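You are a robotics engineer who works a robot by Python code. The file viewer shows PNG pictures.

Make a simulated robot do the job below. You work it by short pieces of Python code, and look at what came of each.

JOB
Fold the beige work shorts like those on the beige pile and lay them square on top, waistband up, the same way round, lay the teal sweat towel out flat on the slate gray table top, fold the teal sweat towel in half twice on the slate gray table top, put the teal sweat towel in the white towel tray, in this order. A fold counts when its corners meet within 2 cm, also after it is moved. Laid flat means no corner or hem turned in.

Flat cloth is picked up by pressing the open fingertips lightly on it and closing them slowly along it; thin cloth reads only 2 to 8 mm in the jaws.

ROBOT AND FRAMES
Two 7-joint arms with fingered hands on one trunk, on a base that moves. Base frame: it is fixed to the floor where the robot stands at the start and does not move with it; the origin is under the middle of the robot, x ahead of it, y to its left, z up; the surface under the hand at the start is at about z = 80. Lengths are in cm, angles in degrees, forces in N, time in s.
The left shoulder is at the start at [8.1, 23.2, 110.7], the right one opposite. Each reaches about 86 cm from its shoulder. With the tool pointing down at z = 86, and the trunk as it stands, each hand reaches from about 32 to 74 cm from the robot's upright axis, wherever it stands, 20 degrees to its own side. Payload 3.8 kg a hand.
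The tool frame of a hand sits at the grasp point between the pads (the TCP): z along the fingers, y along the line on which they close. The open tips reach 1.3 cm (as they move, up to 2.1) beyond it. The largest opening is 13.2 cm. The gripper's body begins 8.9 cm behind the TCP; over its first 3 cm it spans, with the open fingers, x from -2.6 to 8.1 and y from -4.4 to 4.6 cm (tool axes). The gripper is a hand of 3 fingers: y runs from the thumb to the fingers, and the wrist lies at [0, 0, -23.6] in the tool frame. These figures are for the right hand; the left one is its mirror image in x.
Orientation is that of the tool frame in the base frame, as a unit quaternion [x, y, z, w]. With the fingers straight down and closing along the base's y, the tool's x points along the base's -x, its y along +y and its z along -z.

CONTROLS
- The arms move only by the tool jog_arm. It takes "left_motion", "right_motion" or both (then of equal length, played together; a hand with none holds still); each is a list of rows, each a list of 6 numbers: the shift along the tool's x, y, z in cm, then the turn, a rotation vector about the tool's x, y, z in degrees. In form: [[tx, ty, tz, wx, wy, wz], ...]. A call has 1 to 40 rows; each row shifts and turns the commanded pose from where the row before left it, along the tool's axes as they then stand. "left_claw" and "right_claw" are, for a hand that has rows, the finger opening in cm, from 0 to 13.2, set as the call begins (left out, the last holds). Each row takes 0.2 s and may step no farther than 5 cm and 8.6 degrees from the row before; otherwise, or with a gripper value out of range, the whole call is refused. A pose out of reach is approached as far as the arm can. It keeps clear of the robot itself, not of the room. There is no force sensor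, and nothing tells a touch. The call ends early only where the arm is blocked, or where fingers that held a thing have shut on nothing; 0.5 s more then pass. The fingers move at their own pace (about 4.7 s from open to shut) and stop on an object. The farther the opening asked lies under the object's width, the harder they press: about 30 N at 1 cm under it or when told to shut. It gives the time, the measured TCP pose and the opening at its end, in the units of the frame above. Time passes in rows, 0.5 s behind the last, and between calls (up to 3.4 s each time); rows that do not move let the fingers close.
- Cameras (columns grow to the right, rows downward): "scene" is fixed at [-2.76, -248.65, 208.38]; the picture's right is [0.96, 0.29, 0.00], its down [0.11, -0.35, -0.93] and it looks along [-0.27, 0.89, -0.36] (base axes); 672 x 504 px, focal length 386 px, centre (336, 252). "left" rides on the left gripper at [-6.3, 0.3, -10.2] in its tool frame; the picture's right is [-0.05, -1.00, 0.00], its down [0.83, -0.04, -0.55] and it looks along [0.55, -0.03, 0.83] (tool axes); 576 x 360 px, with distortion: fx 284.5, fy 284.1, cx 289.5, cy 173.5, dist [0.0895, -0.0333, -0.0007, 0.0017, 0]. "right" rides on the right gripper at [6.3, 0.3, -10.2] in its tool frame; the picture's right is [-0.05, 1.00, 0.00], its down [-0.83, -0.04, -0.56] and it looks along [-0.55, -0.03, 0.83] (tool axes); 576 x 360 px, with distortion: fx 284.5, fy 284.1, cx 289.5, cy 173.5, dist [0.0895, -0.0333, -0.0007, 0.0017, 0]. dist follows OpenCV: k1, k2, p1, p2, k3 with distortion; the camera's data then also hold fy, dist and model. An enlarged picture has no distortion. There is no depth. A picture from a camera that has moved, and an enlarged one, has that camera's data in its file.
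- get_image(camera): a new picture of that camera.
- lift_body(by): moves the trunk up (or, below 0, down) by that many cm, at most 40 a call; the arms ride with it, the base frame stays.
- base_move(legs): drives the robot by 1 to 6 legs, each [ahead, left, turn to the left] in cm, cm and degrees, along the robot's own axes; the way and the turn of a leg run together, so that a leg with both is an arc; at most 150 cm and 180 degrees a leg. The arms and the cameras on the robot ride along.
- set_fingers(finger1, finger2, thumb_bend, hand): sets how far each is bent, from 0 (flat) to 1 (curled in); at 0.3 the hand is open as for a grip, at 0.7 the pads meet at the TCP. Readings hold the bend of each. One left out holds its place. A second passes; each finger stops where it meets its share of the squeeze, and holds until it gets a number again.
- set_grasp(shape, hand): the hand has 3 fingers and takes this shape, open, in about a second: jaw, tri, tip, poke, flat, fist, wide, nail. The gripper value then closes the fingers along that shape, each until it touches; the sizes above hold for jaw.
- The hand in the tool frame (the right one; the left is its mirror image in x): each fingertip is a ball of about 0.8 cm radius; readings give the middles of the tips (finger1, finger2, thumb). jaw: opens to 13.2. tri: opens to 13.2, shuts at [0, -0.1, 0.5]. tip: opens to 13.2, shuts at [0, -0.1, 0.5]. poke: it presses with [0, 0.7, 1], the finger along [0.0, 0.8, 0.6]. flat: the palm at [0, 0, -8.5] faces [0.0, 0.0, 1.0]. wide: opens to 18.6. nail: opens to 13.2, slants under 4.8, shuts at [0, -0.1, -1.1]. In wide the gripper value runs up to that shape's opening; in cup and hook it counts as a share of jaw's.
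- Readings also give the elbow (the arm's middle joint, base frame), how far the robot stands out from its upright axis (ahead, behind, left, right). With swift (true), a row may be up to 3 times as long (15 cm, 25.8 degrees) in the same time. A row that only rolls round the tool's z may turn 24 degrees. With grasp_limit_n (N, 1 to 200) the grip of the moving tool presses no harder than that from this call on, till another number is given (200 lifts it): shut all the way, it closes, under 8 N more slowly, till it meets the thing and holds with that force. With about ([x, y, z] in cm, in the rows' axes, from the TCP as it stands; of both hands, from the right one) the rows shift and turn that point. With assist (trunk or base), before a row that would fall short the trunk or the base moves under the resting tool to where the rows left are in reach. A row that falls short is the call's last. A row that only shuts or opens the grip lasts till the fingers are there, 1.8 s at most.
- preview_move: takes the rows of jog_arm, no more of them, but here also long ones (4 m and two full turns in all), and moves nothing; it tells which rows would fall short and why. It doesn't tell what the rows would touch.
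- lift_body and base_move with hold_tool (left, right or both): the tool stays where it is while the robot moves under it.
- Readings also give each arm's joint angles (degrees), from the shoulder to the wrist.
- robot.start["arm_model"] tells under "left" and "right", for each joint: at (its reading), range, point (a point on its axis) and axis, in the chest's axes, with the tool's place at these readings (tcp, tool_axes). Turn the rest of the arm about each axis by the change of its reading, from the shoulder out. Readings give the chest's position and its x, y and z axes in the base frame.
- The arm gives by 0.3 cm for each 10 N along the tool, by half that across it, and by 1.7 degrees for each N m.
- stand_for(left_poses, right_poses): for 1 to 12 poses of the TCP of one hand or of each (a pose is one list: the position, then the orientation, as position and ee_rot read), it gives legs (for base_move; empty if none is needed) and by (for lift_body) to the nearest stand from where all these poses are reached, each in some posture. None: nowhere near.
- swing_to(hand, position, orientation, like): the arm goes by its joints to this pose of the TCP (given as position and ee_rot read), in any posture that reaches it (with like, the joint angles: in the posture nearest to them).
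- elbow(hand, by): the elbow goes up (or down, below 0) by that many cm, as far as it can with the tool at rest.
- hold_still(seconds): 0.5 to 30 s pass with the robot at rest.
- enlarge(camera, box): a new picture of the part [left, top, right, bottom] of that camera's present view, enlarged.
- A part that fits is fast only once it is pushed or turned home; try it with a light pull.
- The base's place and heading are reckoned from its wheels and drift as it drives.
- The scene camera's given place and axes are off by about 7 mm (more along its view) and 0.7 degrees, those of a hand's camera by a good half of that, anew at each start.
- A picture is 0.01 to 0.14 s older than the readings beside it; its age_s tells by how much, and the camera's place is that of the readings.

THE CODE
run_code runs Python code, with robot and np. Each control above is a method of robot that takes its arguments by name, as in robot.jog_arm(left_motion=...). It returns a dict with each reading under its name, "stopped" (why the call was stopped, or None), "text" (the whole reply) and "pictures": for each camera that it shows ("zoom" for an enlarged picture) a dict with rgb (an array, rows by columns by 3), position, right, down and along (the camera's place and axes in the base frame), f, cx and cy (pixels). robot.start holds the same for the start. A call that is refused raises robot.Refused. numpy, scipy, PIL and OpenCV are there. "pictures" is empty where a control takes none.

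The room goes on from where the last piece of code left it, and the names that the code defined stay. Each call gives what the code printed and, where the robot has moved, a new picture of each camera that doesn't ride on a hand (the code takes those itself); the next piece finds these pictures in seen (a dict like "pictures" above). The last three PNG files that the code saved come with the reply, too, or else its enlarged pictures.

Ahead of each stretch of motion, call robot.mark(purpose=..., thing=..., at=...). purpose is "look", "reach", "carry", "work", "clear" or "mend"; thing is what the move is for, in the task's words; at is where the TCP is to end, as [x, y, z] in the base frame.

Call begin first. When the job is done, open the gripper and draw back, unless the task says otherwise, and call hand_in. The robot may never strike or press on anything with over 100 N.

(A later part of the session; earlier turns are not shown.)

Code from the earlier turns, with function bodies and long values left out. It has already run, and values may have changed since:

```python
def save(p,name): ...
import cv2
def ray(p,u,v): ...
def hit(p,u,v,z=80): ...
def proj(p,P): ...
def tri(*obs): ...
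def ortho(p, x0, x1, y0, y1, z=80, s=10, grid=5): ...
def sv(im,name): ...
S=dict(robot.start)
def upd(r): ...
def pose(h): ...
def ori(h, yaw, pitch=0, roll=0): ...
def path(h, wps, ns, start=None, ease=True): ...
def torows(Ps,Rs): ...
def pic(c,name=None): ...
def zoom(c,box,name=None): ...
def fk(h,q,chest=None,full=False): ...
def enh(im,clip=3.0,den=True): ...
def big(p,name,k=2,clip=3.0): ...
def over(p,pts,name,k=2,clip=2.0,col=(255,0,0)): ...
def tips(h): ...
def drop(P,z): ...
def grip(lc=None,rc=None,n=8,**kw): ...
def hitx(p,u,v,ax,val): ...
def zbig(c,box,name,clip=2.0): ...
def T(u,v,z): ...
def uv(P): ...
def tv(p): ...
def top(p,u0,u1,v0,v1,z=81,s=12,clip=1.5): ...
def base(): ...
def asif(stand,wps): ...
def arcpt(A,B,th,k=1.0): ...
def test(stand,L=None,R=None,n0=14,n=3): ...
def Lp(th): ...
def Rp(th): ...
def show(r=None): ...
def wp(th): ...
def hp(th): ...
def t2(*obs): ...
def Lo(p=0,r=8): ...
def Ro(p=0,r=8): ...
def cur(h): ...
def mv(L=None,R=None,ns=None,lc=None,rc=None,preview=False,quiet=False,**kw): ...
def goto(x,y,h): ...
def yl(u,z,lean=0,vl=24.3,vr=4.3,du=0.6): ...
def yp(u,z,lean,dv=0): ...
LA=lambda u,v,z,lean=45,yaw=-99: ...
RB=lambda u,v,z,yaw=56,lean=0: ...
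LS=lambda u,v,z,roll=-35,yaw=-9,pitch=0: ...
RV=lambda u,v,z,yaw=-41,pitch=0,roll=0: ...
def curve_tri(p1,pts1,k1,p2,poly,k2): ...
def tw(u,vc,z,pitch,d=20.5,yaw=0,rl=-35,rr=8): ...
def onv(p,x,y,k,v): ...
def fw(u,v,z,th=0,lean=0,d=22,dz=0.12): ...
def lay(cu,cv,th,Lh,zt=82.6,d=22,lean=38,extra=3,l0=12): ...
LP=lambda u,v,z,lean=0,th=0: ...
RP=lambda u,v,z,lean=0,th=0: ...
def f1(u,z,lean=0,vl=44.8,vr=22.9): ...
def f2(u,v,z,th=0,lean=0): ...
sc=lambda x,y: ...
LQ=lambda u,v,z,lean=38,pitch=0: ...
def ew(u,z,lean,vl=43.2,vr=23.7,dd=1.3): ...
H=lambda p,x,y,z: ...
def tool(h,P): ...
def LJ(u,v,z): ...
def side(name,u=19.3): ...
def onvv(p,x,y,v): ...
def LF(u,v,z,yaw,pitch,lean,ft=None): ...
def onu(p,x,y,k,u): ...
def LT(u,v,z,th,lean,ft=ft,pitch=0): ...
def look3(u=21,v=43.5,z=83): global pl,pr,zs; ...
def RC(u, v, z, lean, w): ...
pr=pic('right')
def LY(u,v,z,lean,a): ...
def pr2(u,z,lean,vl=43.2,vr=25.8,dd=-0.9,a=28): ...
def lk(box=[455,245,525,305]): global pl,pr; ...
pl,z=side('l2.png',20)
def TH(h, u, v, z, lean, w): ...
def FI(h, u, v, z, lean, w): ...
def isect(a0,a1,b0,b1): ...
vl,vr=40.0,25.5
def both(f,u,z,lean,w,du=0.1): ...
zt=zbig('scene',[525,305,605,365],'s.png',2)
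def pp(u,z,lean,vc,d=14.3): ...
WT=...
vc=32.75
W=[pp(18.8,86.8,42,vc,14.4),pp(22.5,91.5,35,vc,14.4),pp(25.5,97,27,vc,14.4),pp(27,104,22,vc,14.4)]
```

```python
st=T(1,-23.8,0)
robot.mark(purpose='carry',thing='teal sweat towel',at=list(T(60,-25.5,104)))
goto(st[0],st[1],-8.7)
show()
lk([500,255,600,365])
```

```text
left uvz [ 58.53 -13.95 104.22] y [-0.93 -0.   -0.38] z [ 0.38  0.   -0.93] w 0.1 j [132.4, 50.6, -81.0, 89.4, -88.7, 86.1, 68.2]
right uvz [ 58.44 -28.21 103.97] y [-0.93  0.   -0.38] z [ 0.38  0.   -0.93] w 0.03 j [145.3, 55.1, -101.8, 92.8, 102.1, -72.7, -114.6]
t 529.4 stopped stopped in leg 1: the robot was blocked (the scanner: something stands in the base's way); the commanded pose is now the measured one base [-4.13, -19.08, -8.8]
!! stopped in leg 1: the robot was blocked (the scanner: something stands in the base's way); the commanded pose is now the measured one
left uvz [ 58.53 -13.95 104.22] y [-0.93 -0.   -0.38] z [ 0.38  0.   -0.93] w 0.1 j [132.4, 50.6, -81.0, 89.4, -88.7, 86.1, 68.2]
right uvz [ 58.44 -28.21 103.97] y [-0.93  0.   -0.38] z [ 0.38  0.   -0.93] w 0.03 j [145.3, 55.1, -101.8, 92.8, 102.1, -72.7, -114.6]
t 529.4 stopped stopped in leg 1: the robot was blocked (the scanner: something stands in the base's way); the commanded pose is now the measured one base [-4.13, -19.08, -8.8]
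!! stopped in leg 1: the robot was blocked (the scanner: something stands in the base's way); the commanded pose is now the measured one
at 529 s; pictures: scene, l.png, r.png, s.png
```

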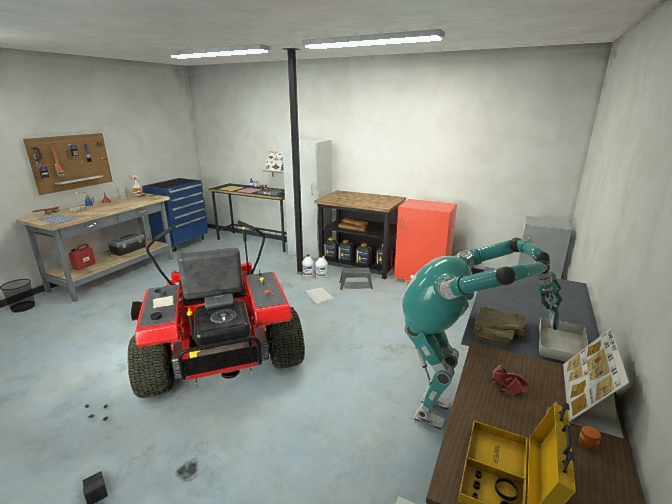

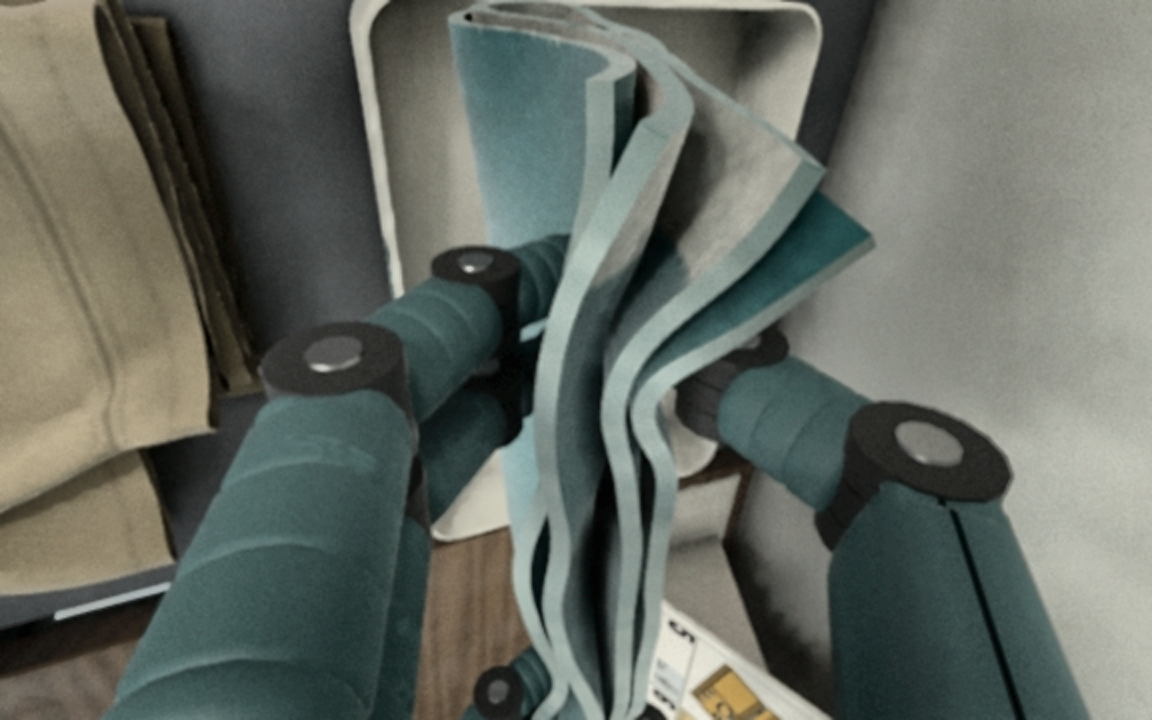

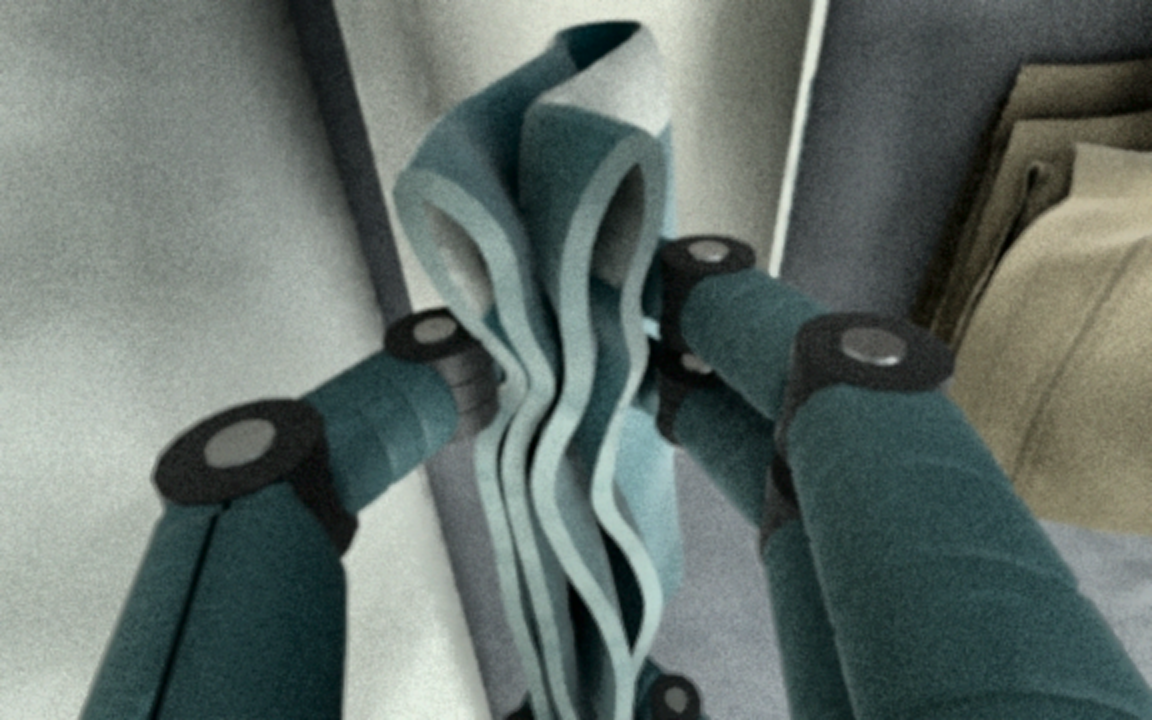

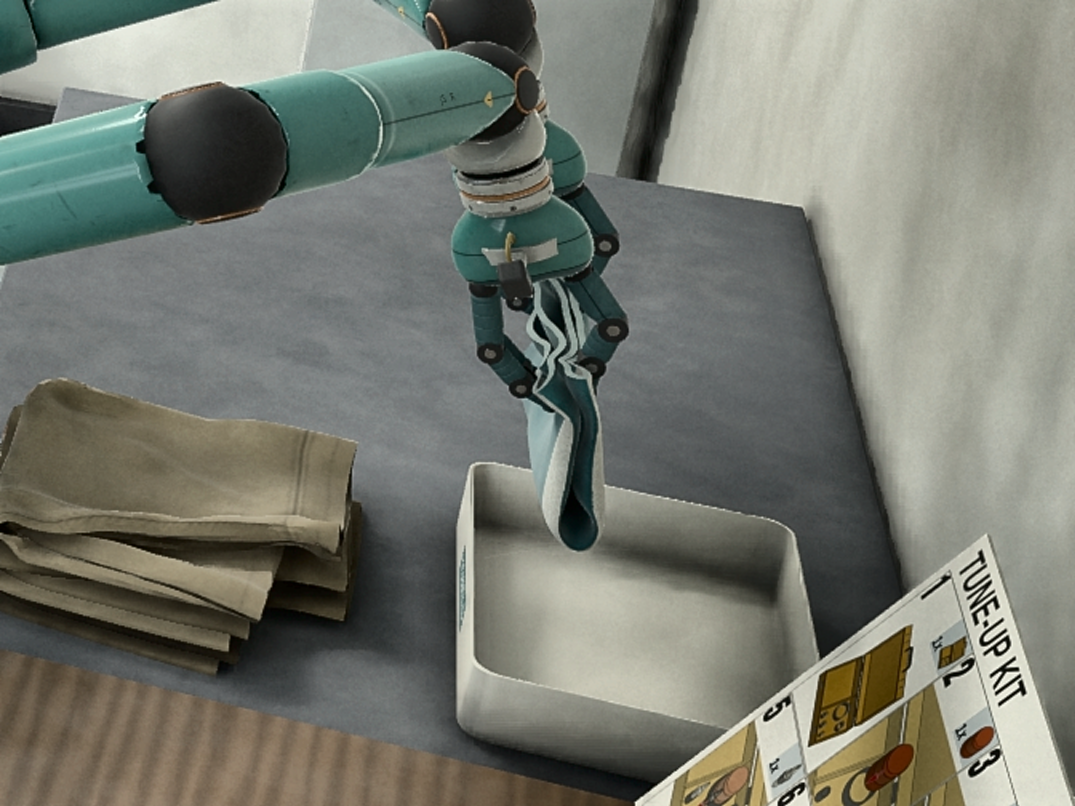

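```python
print(uv([base()[0],base()[1],0]))
for z_ in (86.5,87,87.5):
    print(z_)
    print(' L near',[H(pl,x,y,z_)[:2] for x,y in [(360,30),(378,160),(396,290),(433,525)]])
    print(' L left',[H(pl,x,y,z_)[:2] for x,y in [(740,2),(780,4)]],'far',[H(pl,x,y,z_)[:2] for x,y in [(818,35),(798,135)]],'right',[H(pl,x,y,z_)[:2] for x,y in [(460,538),(505,526),(690,476)]])
    print(' R near',[H(pr,x,y,z_)[:2] for x,y in [(820,10),(797,140),(777,265)]],'far',[H(pr,x,y,z_)[:2] for x,y in [(337,5),(360,100),(385,190),(408,295)]])
ps=pic('scene'); zt=zoom('scene',[525,280,605,365]); sv(cv2.resize(enh(zt['rgb'],2,False),None,fx=1.6,fy=1.6,interpolation=cv2.INTER_CUBIC),'s.png')
print(proj(zt,np.r_[tips('right'),tips('left')])*1.6)
```

```text
[ -1.16 -19.49   0.  ]
86.5
 L near [array([ 56.42, -10.52]), array([ 56.34, -15.41]), array([ 56.28, -21.81]), array([ 56.6 , -39.86])]
 L left [array([73.79, -9.11]), array([76.13, -9.16])] far [array([ 78.97, -10.47]), array([ 79.45, -15.38])] right [array([ 58.3 , -41.98]), array([ 61.58, -42.11]), array([ 77.44, -42.48])]
 R near [array([ 55.68, -32.35]), array([ 55.69, -27.74]), array([ 55.64, -21.97])] far [array([ 78.43, -33.07]), array([ 78.55, -28.74]), array([ 78.44, -23.82]), array([ 78.75, -16.65])]
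87
 L near [array([ 56.38, -10.47]), array([ 56.31, -15.26]), array([ 56.24, -21.55]), array([ 56.55, -39.27])]
 L left [array([73.43, -9.08]), array([75.73, -9.13])] far [array([ 78.51, -10.42]), array([ 78.99, -15.24])] right [array([ 58.23, -41.34]), array([ 61.45, -41.48]), array([ 77.01, -41.84])]
 R near [array([ 55.65, -32.39]), array([ 55.66, -27.87]), array([ 55.62, -22.21])] far [array([ 77.98, -33.1 ]), array([ 78.1 , -28.85]), array([ 77.99, -24.02]), array([ 78.29, -16.98])]
87.5
 L near [array([ 56.34, -10.42]), array([ 56.27, -15.12]), array([ 56.21, -21.29]), array([ 56.51, -38.67])]
 L left [array([73.07, -9.06]), array([75.33, -9.11])] far [array([ 78.06, -10.37]), array([ 78.52, -15.09])] right [array([ 58.16, -40.71]), array([ 61.31, -40.84]), array([ 76.59, -41.19])]
 R near [array([ 55.62, -32.44]), array([ 55.63, -28.  ]), array([ 55.59, -22.45])] far [array([ 77.53, -33.12]), array([ 77.65, -28.96]), array([ 77.53, -24.22]), array([ 77.84, -17.32])]
[[356.35 275.04]
 [354.32 257.43]
 [398.09 259.16]
 [353.51 150.86]
 [354.62 169.45]
 [393.23 152.07]]
at 529 s; pictures: s.png
```

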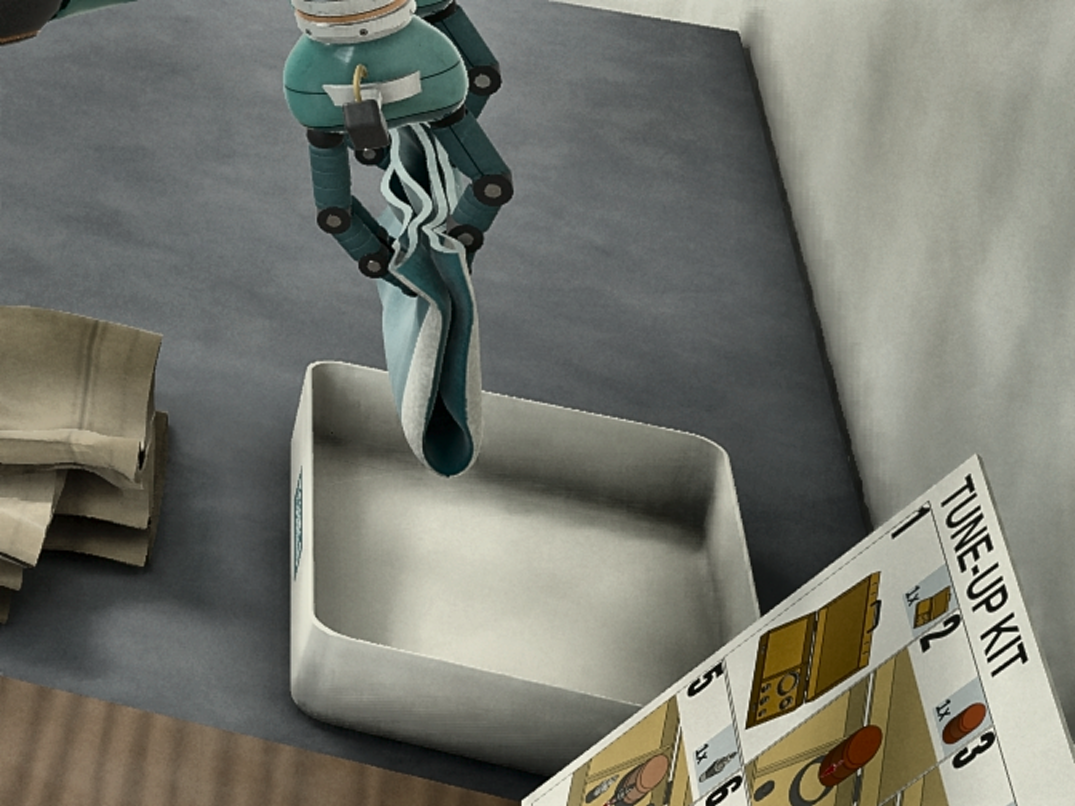

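```python
vc=-25.4; vl,vr=vc+7.2,vc-7.2
def both(f,u,z,lean,w,du=0.0): return f('left',u,vl,z,lean,w),f('right',u+du,vr,z,lean,w)
W=[pp(66,102,30,vc,14.4),pp(69.5,97.5,36,vc,14.4),pp(70.3,92,40,vc,14.4),pp(68.3,88,40,vc,14.4),pp(66.3,85.3,40,vc,14.4),both(TH,71,83.1,5,3.7),both(TH,71,83.1,0,9.2),both(TH,70,92,5,9.2)]
r=mv(L=[w[0] for w in W],R=[w[1] for w in W],ns=[5,4,4,4,4,8,6,5],preview=True)
```

```text
PREVIEW max step 2.36 turn 4.38
every row is in reach
at 529 s; pictures: scene
```

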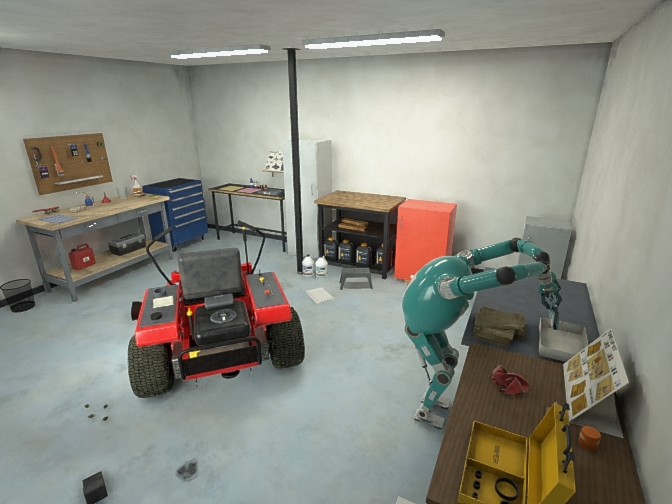

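```python
robot.mark(purpose='carry',thing='teal sweat towel',at=list(T(69.8,vc,94.5)))
W=[pp(65.5,101.5,30,vc+0.6,14.4),pp(69.2,97.5,37,vc,14.4),pp(69.8,94.5,40,vc,14.4)]
mv(L=[w[0] for w in W],R=[w[1] for w in W],ns=[6,4,3])
lk([525,290,605,365])
```

```text
left uvz [ 69.81 -18.29  94.59] y [-0.76  0.01 -0.64] z [ 0.64 -0.01 -0.76] w 0.1 j [122.9, 38.5, -88.7, 78.1, -115.1, 67.0, 74.7]
right uvz [ 69.74 -32.51  94.48] y [-0.77 -0.   -0.64] z [ 0.64  0.   -0.77] w 0.03 j [133.2, 53.9, -109.6, 89.4, 73.2, -51.7, -104.7]
t 532.3 stopped None base [-4.13, -19.08, -8.8]
at 532 s; pictures: scene, l.png, r.png, s.png
```

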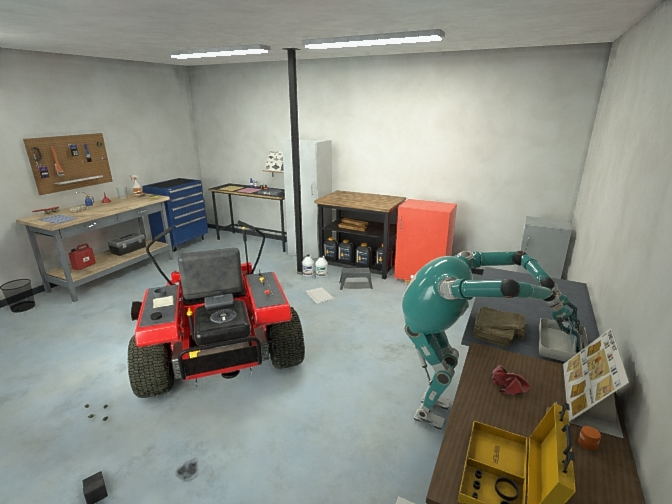

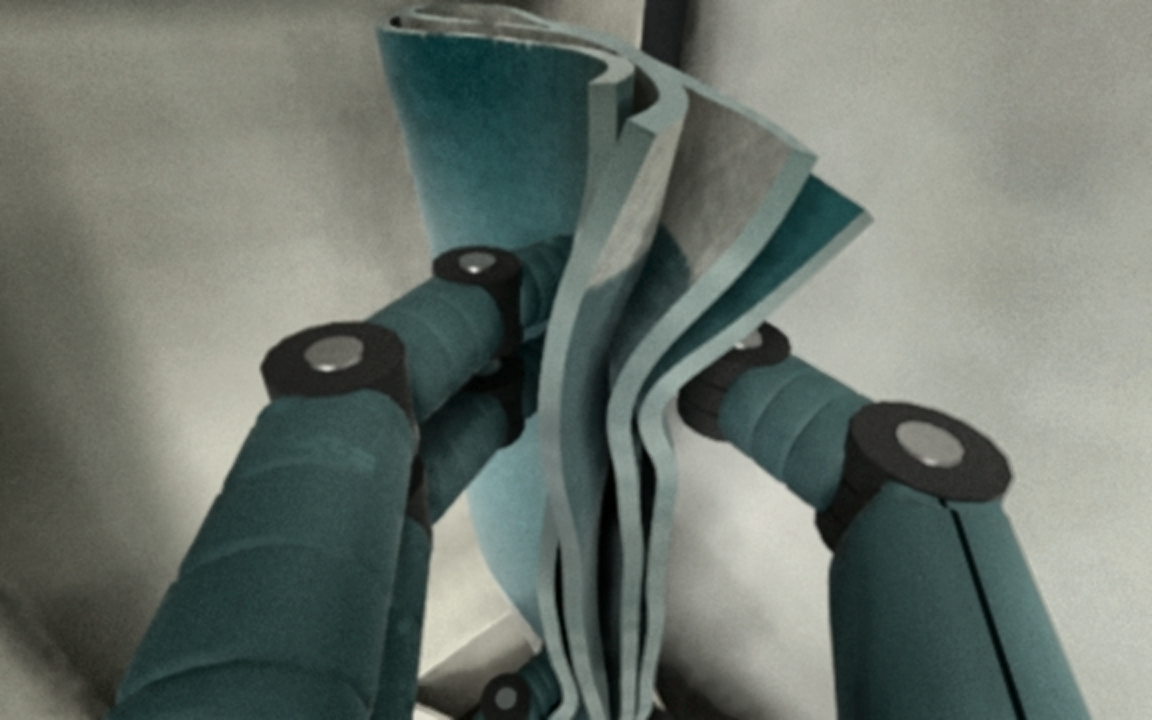

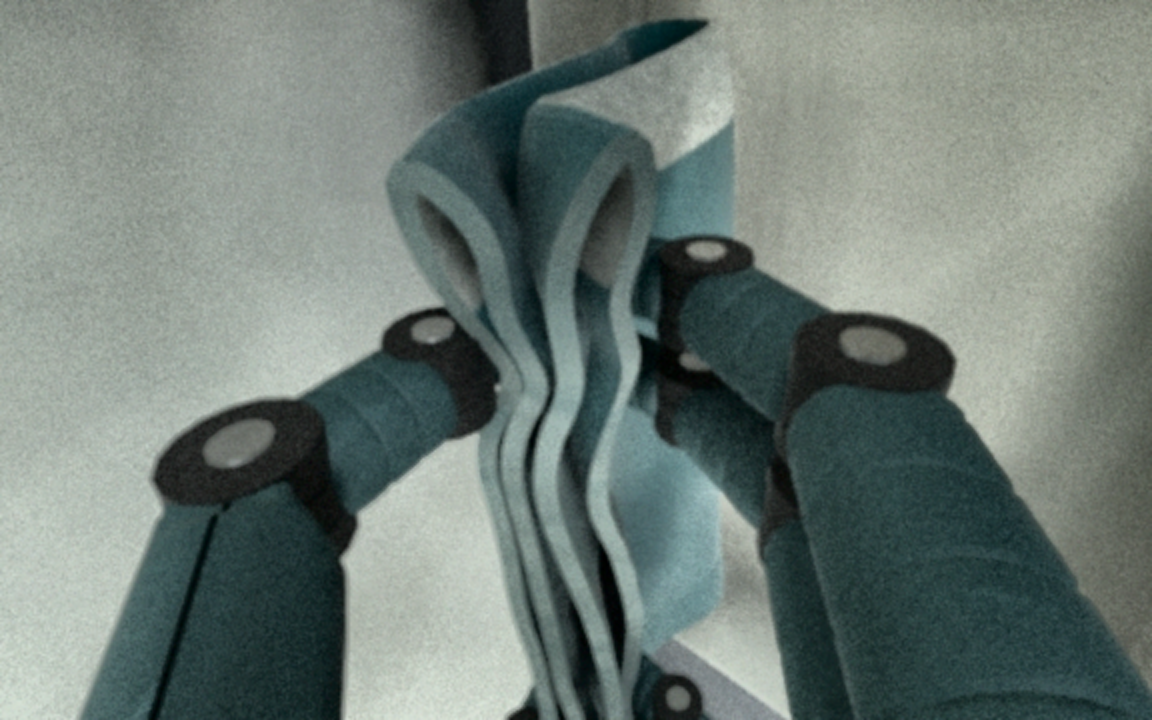

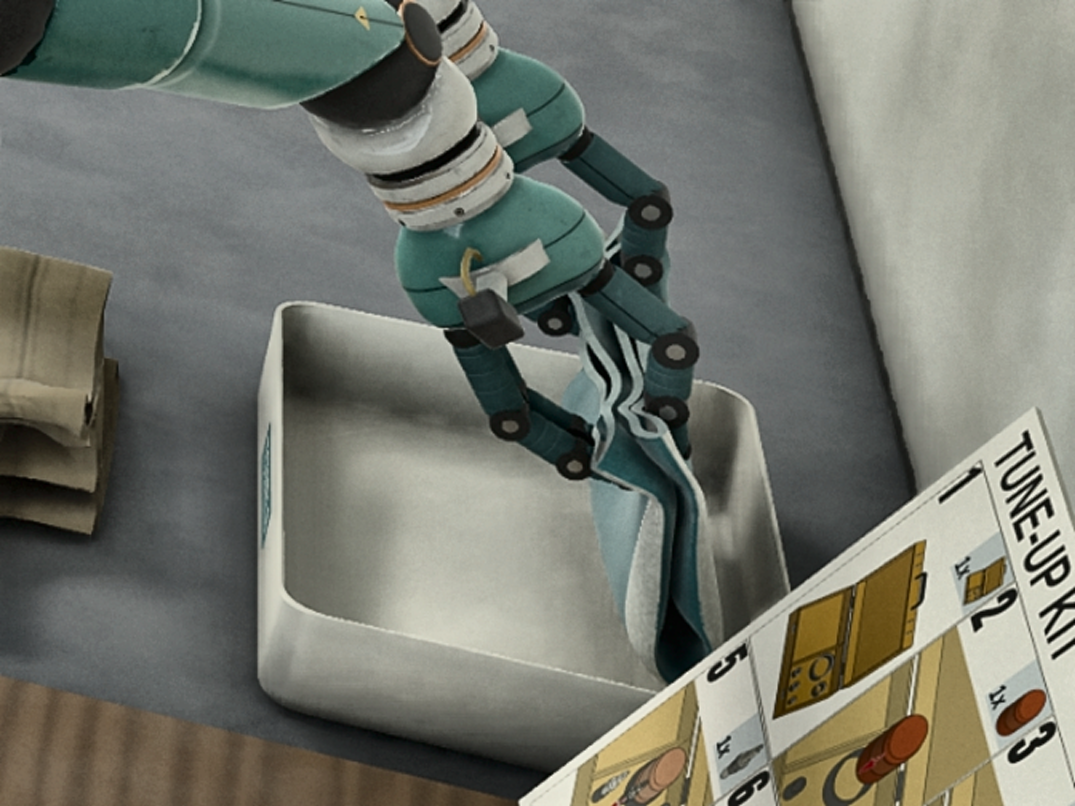

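```python
print('L',[np.round(onv(pl,x,y,2,-13.4),1) for x,y in [(378,25),(410,12),(470,4),(530,15)]], 'rim',H(pl,643,20,86.9))
print('R',[np.round(onv(pr,x,y,2,-37.0),1) for x,y in [(730,20),(670,18),(620,35)]], 'rim',H(pr,530,20,86.9))
print('L rims', [H(pl,x,y,86.9) for x,y in [(425,672),(500,620)]],'R',[H(pr,x,y,86.9) for x,y in [(680,640),(780,715)]])
```

```text
L [array([ 68.7, -13.4,  89.1]), array([ 70.6, -13.4,  86.8]), array([ 73.5, -13.4,  84.8]), array([ 73.6, -13.4,  87.7])] rim [ 78.74 -13.7   86.9 ]
R [array([ 72.9, -37. ,  82.9]), array([ 75.5, -37. ,  82.3]), array([ 74.5, -37. ,  86.6])] rim [ 77.82 -37.37  86.9 ]
L rims [array([ 67.84, -41.4 ,  86.9 ]), array([ 72.16, -41.66,  86.9 ])] R [array([70.83, -9.12, 86.9 ]), array([65.5 , -8.95, 86.9 ])]
at 532 s; pictures: none, as the robot has not moved
```

```python
robot.mark(purpose='carry',thing='teal sweat towel',at=list(T(66.6,vc,85.5)))
W=[pp(71.2,92.3,43,vc,14.4),pp(69.5,89,44,vc,14.4),pp(67.7,86.8,42,vc,14.4),pp(66.6,85.5,40,vc,14.4)]
mv(L=[w[0] for w in W],R=[w[1] for w in W],ns=[4,4,4,3])
lk([525,290,605,365])
```

```text
left uvz [ 66.64 -18.26  85.58] y [-0.76 -0.   -0.64] z [ 0.64 -0.   -0.76] w 0.1 j [116.0, 37.8, -93.1, 85.9, -125.5, 65.0, 87.2]
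right uvz [ 66.64 -32.5   85.5 ] y [-0.77 -0.   -0.64] z [ 0.64  0.   -0.77] w 0.03 j [126.0, 52.6, -112.9, 96.8, 57.3, -49.6, -88.2]
t 535.9 stopped None base [-4.13, -19.08, -8.8]
at 536 s; pictures: scene, l.png, r.png, s.png
```

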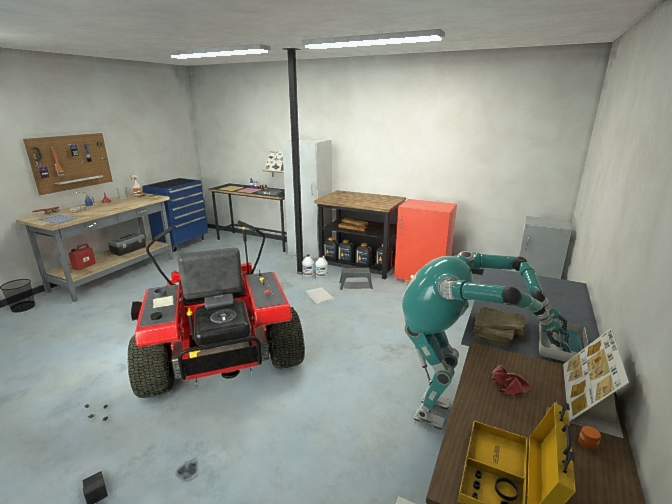

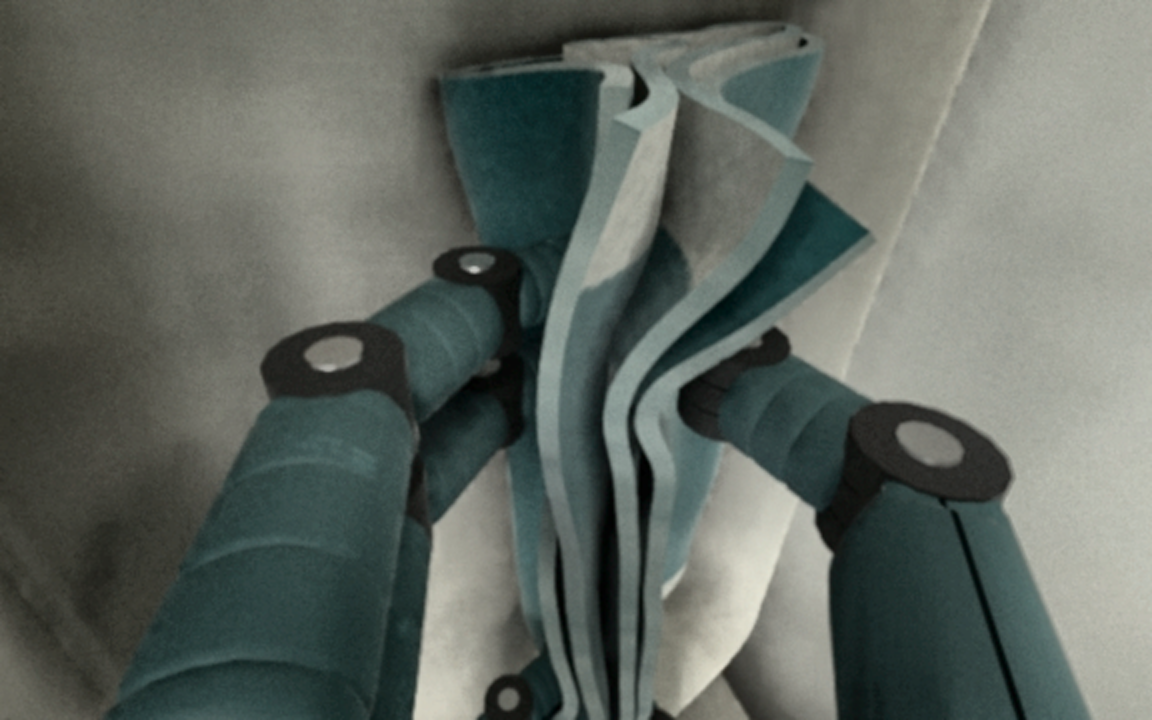

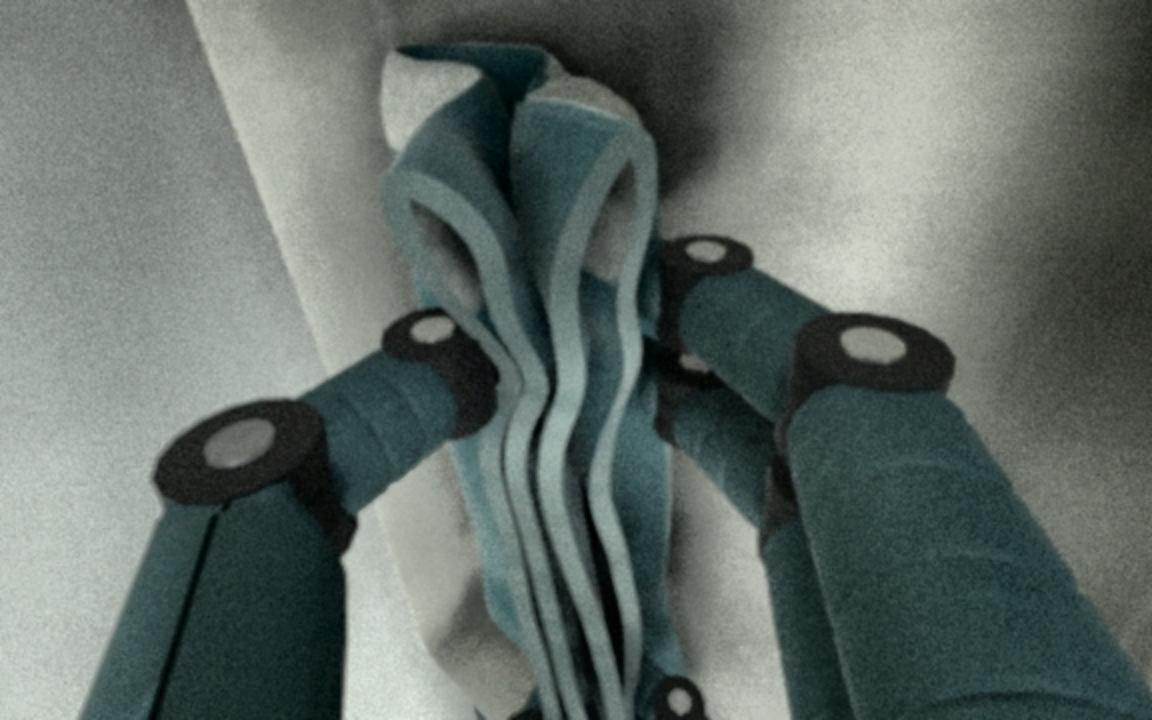

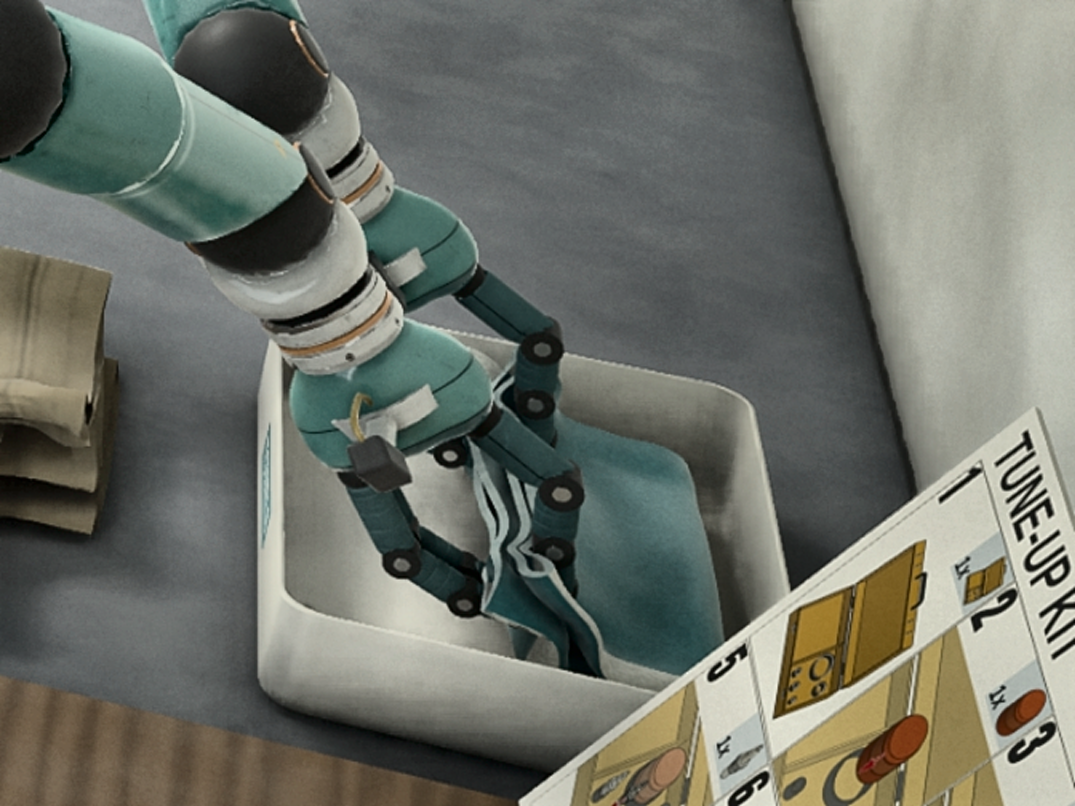

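```python
print('L1 bulge',[H(pl,441,75,z_) for z_ in (80.6,81.2,82)],'L2',[H(pl,565,45,z_) for z_ in (81,81.6)],'fold',[H(pl,822,40,z_) for z_ in (82,83)], H(pl,780,24,81.3))
print('R fold',[H(pr,383,70,z_) for z_ in (82,83)],'low',[H(pr,545,47,z_) for z_ in (80.8,81.5)])
zl=zoom('left',[205,0,425,110]); sv(cv2.resize(enh(zl['rgb'],3,False),None,fx=2,fy=2,interpolation=cv2.INTER_CUBIC),'l.png')
zr=zoom('right',[180,5,350,110]); sv(cv2.resize(enh(zr['rgb'],3,False),None,fx=2,fy=2,interpolation=cv2.INTER_CUBIC),'r.png')
zs=zbig('scene',[550,328,590,358],'s.png',3)
```

```text
L1 bulge [array([ 66.58, -14.22,  80.6 ]), array([ 66.26, -14.11,  81.2 ]), array([ 65.83, -13.97,  82.  ])] L2 [array([ 69.73, -13.7 ,  81.  ]), array([ 69.23, -13.61,  81.6 ])] fold [array([ 79.55, -13.88,  82.  ]), array([ 77.77, -13.71,  83.  ])] [ 78.08 -13.46  81.3 ]
R fold [array([ 77.2 , -36.43,  82.  ]), array([ 75.63, -36.66,  83.  ])] low [array([ 71.41, -37.13,  80.8 ]), array([ 70.74, -37.24,  81.5 ])]
at 536 s; pictures: l.png, r.png, s.png
```

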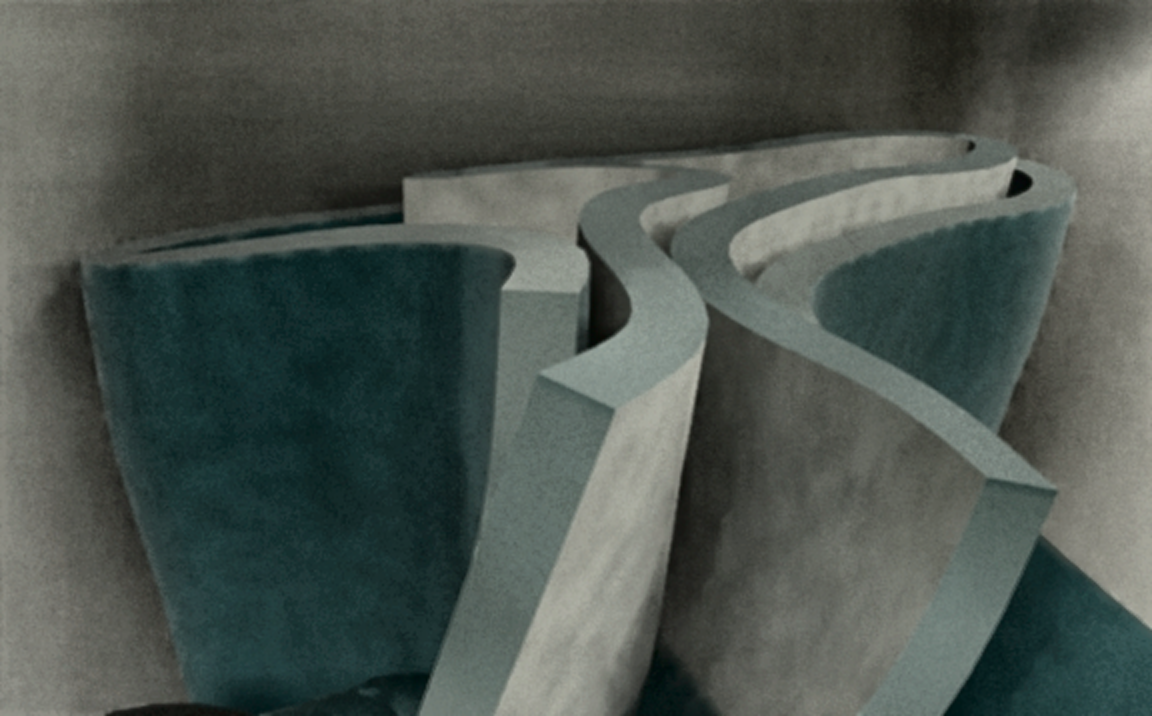

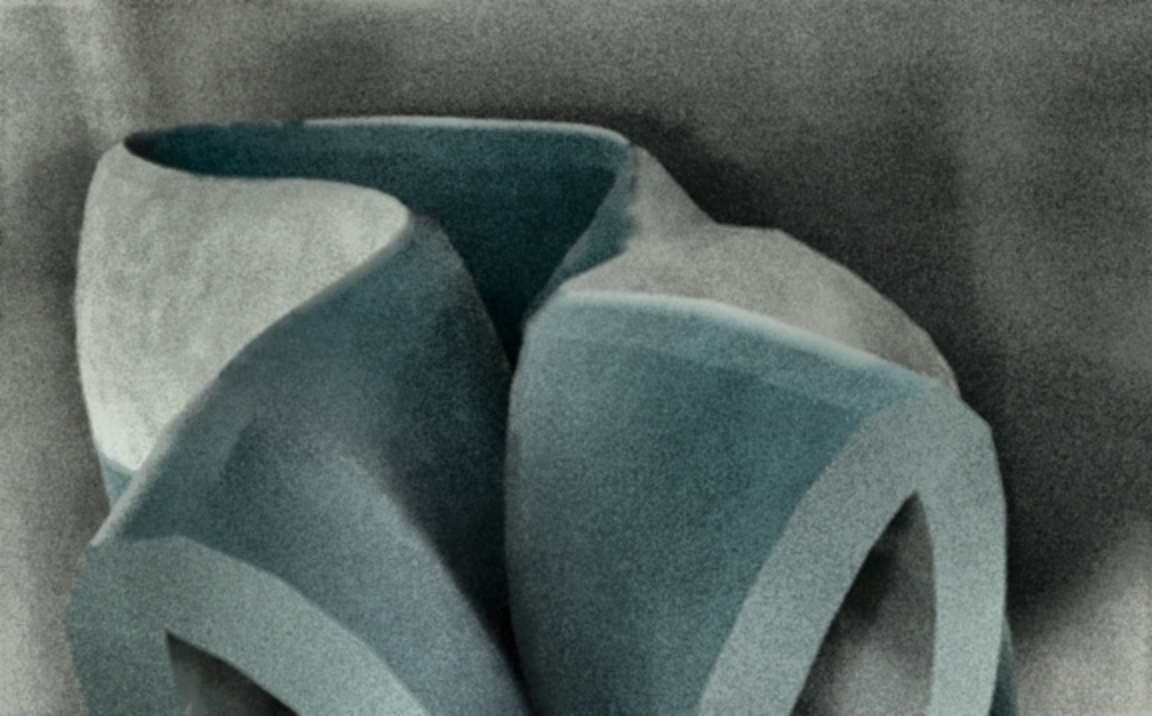

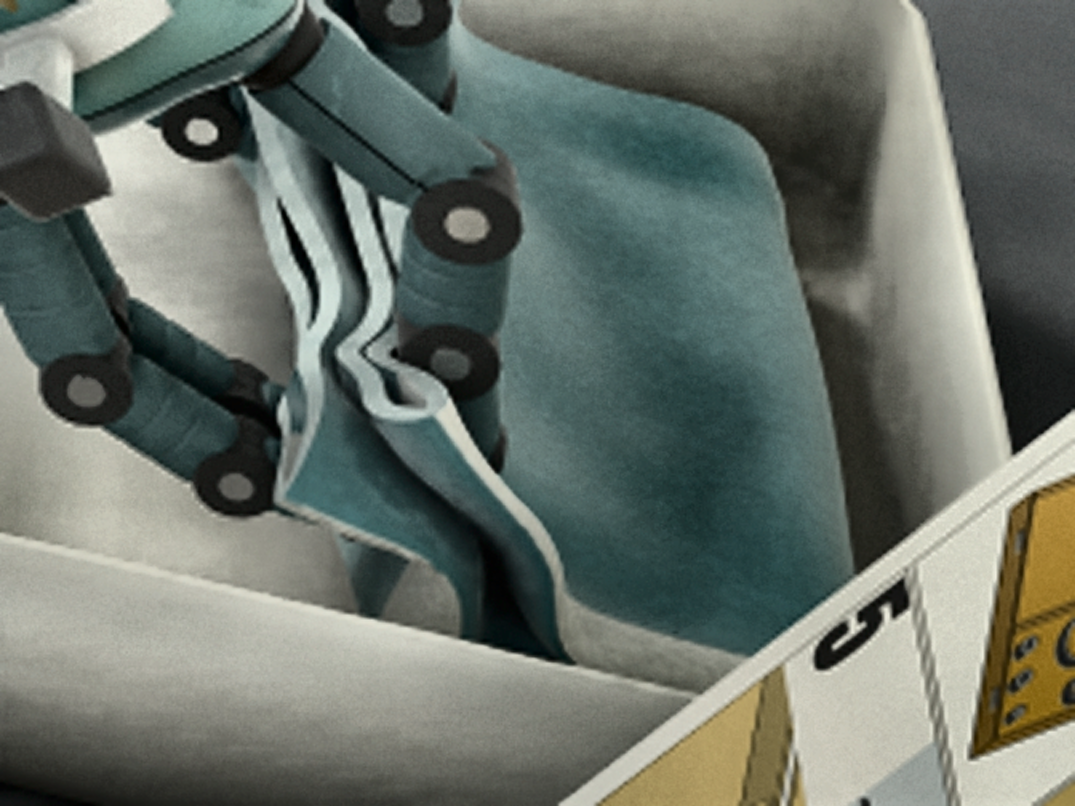

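```python
robot.mark(purpose='carry',thing='teal sweat towel',at=list(T(64.4,vc,87.2)))
W=[pp(65.6,87.0,42,vc,14.4),pp(64.4,87.3,44,vc,14.4)]
mv(L=[w[0] for w in W],R=[w[1] for w in W],ns=[3,3])
pl=pic('left'); pr=pic('right')
zl=zoom('left',[205,0,455,130]); sv(cv2.resize(enh(zl['rgb'],3,False),None,fx=2,fy=2,interpolation=cv2.INTER_CUBIC),'l.png')
over(pr,[],'r.png')
zs=zbig('scene',[546,326,586,356],'s.png',3)
```

```text
left uvz [ 64.43 -18.24  87.41] y [-0.72  0.01 -0.69] z [ 0.69 -0.01 -0.72] w 0.1 j [117.9, 40.2, -94.3, 94.6, -130.0, 68.2, 94.0]
right uvz [ 64.38 -32.55  87.32] y [-0.72  0.   -0.7 ] z [ 0.7  -0.   -0.72] w 0.03 j [127.0, 55.7, -112.4, 105.7, 48.8, -54.5, -79.9]
t 537.8 stopped None base [-4.13, -19.08, -8.8]
at 538 s; pictures: scene, l.png, r.png, s.png
```

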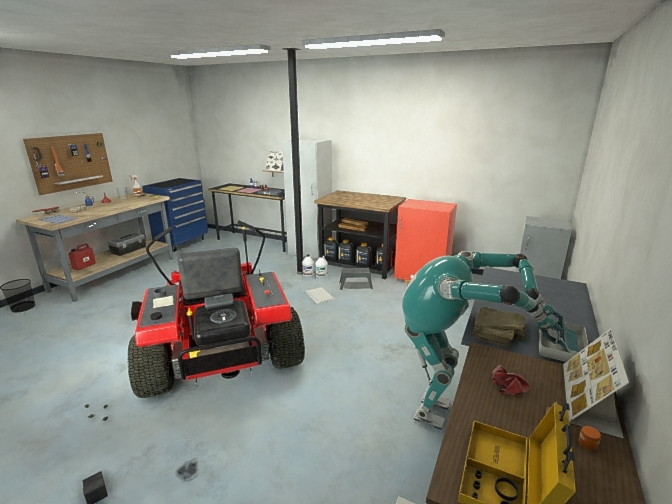

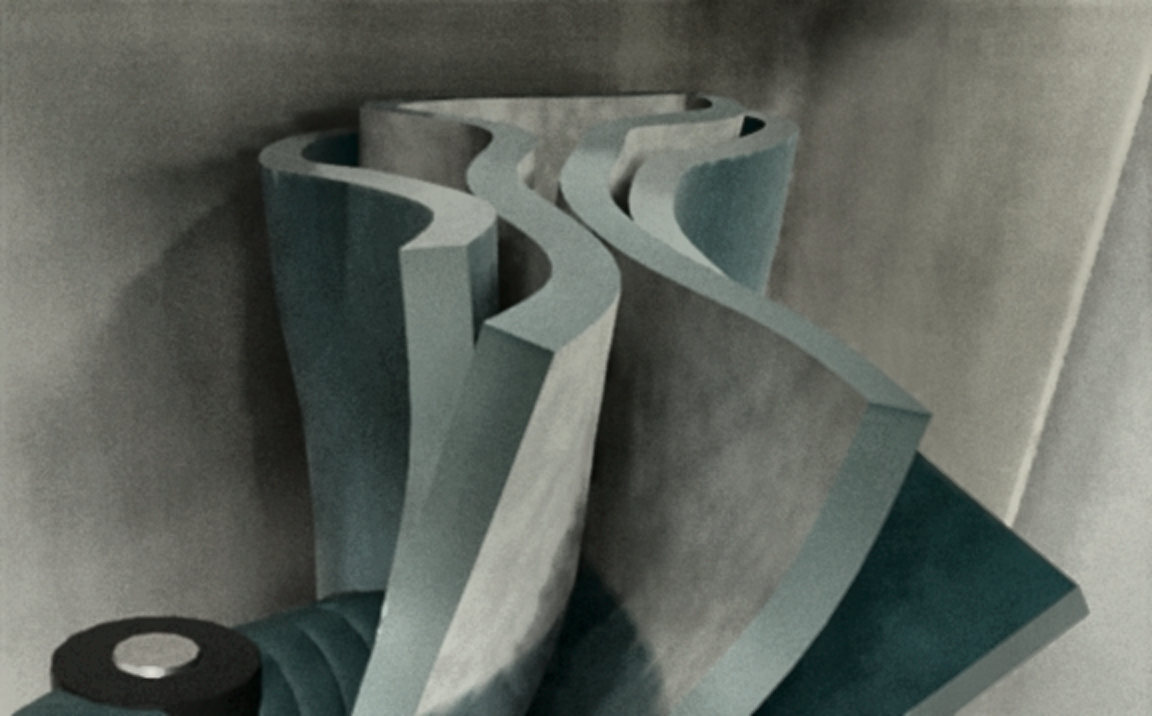

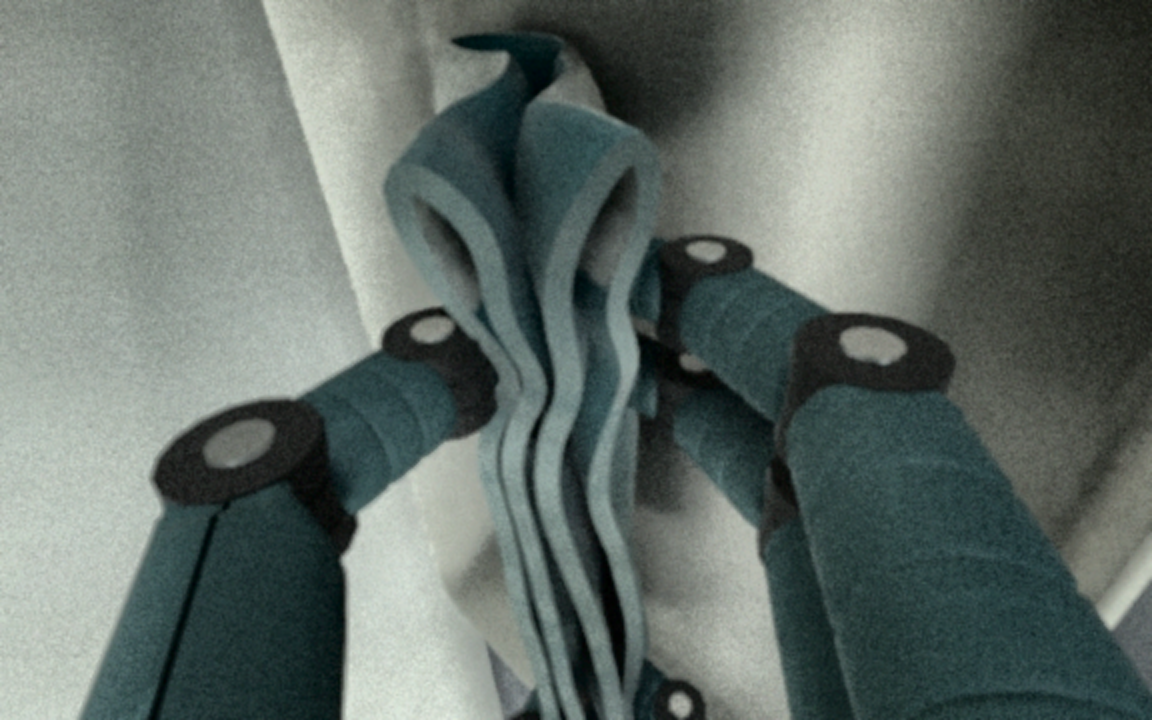

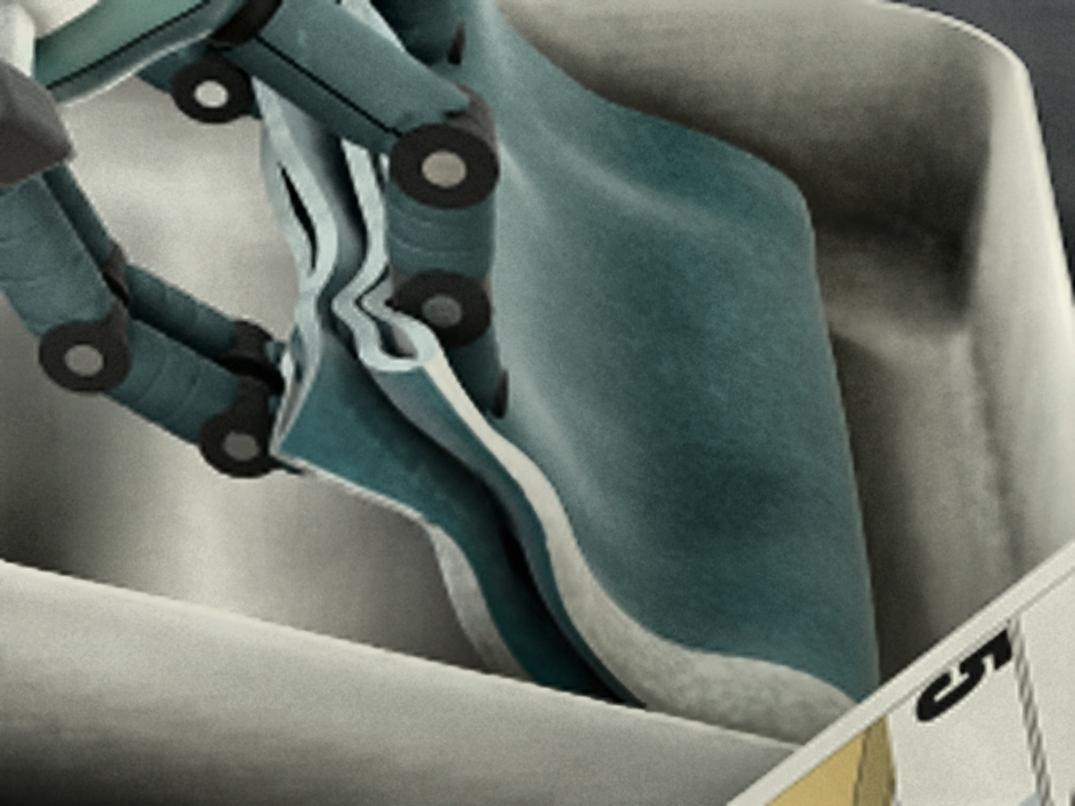

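```python
print('L1 bend',[H(zl,262,160,z_) for z_ in (80.7,81.2,82,83)]); print('L2 bend',[H(zl,360,105,z_) for z_ in (81.1,81.6,82.5)])
print('fold',[H(zl,797,125,z_) for z_ in (82,82.5,83)],'inner',[H(zl,700,98,z_) for z_ in (81.3,81.8)])
print('L4 bend',[H(zl,660,170,z_) for z_ in (83,83.5,84)])
print([np.round(uv(t),2) for t in tips('left')])
print('R fold',[H(pr,432,75,z_) for z_ in (82,82.6)],'low',[H(pr,560,38,z_) for z_ in (80.8,81.5)])
over(pl,[],'l.png')
```

```text
L1 bend [array([ 68.42, -14.03,  80.7 ]), array([ 68.02, -13.95,  81.2 ]), array([ 67.37, -13.83,  82.  ]), array([ 66.56, -13.67,  83.  ])]
L2 bend [array([ 69.61, -13.45,  81.1 ]), array([ 69.14, -13.4 ,  81.6 ]), array([ 68.31, -13.29,  82.5 ])]
fold [array([ 77.92, -13.87,  82.  ]), array([ 77.09, -13.79,  82.5 ]), array([ 76.26, -13.71,  83.  ])] inner [array([ 76.26, -13.53,  81.3 ]), array([ 75.54, -13.46,  81.8 ])]
L4 bend [array([ 73.16, -14.12,  83.  ]), array([ 72.47, -14.02,  83.5 ]), array([ 71.77, -13.92,  84.  ])]
[array([ 64.3 , -17.09,  86.52]), array([ 64.27, -19.41,  86.45]), array([ 65.89, -18.27,  88.17])]
R fold [array([ 76.65, -35.87,  82.  ]), array([ 75.7 , -36.02,  82.6 ])] low [array([ 71.21, -37.06,  80.8 ]), array([ 70.48, -37.16,  81.5 ])]
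at 538 s; pictures: l.png
```

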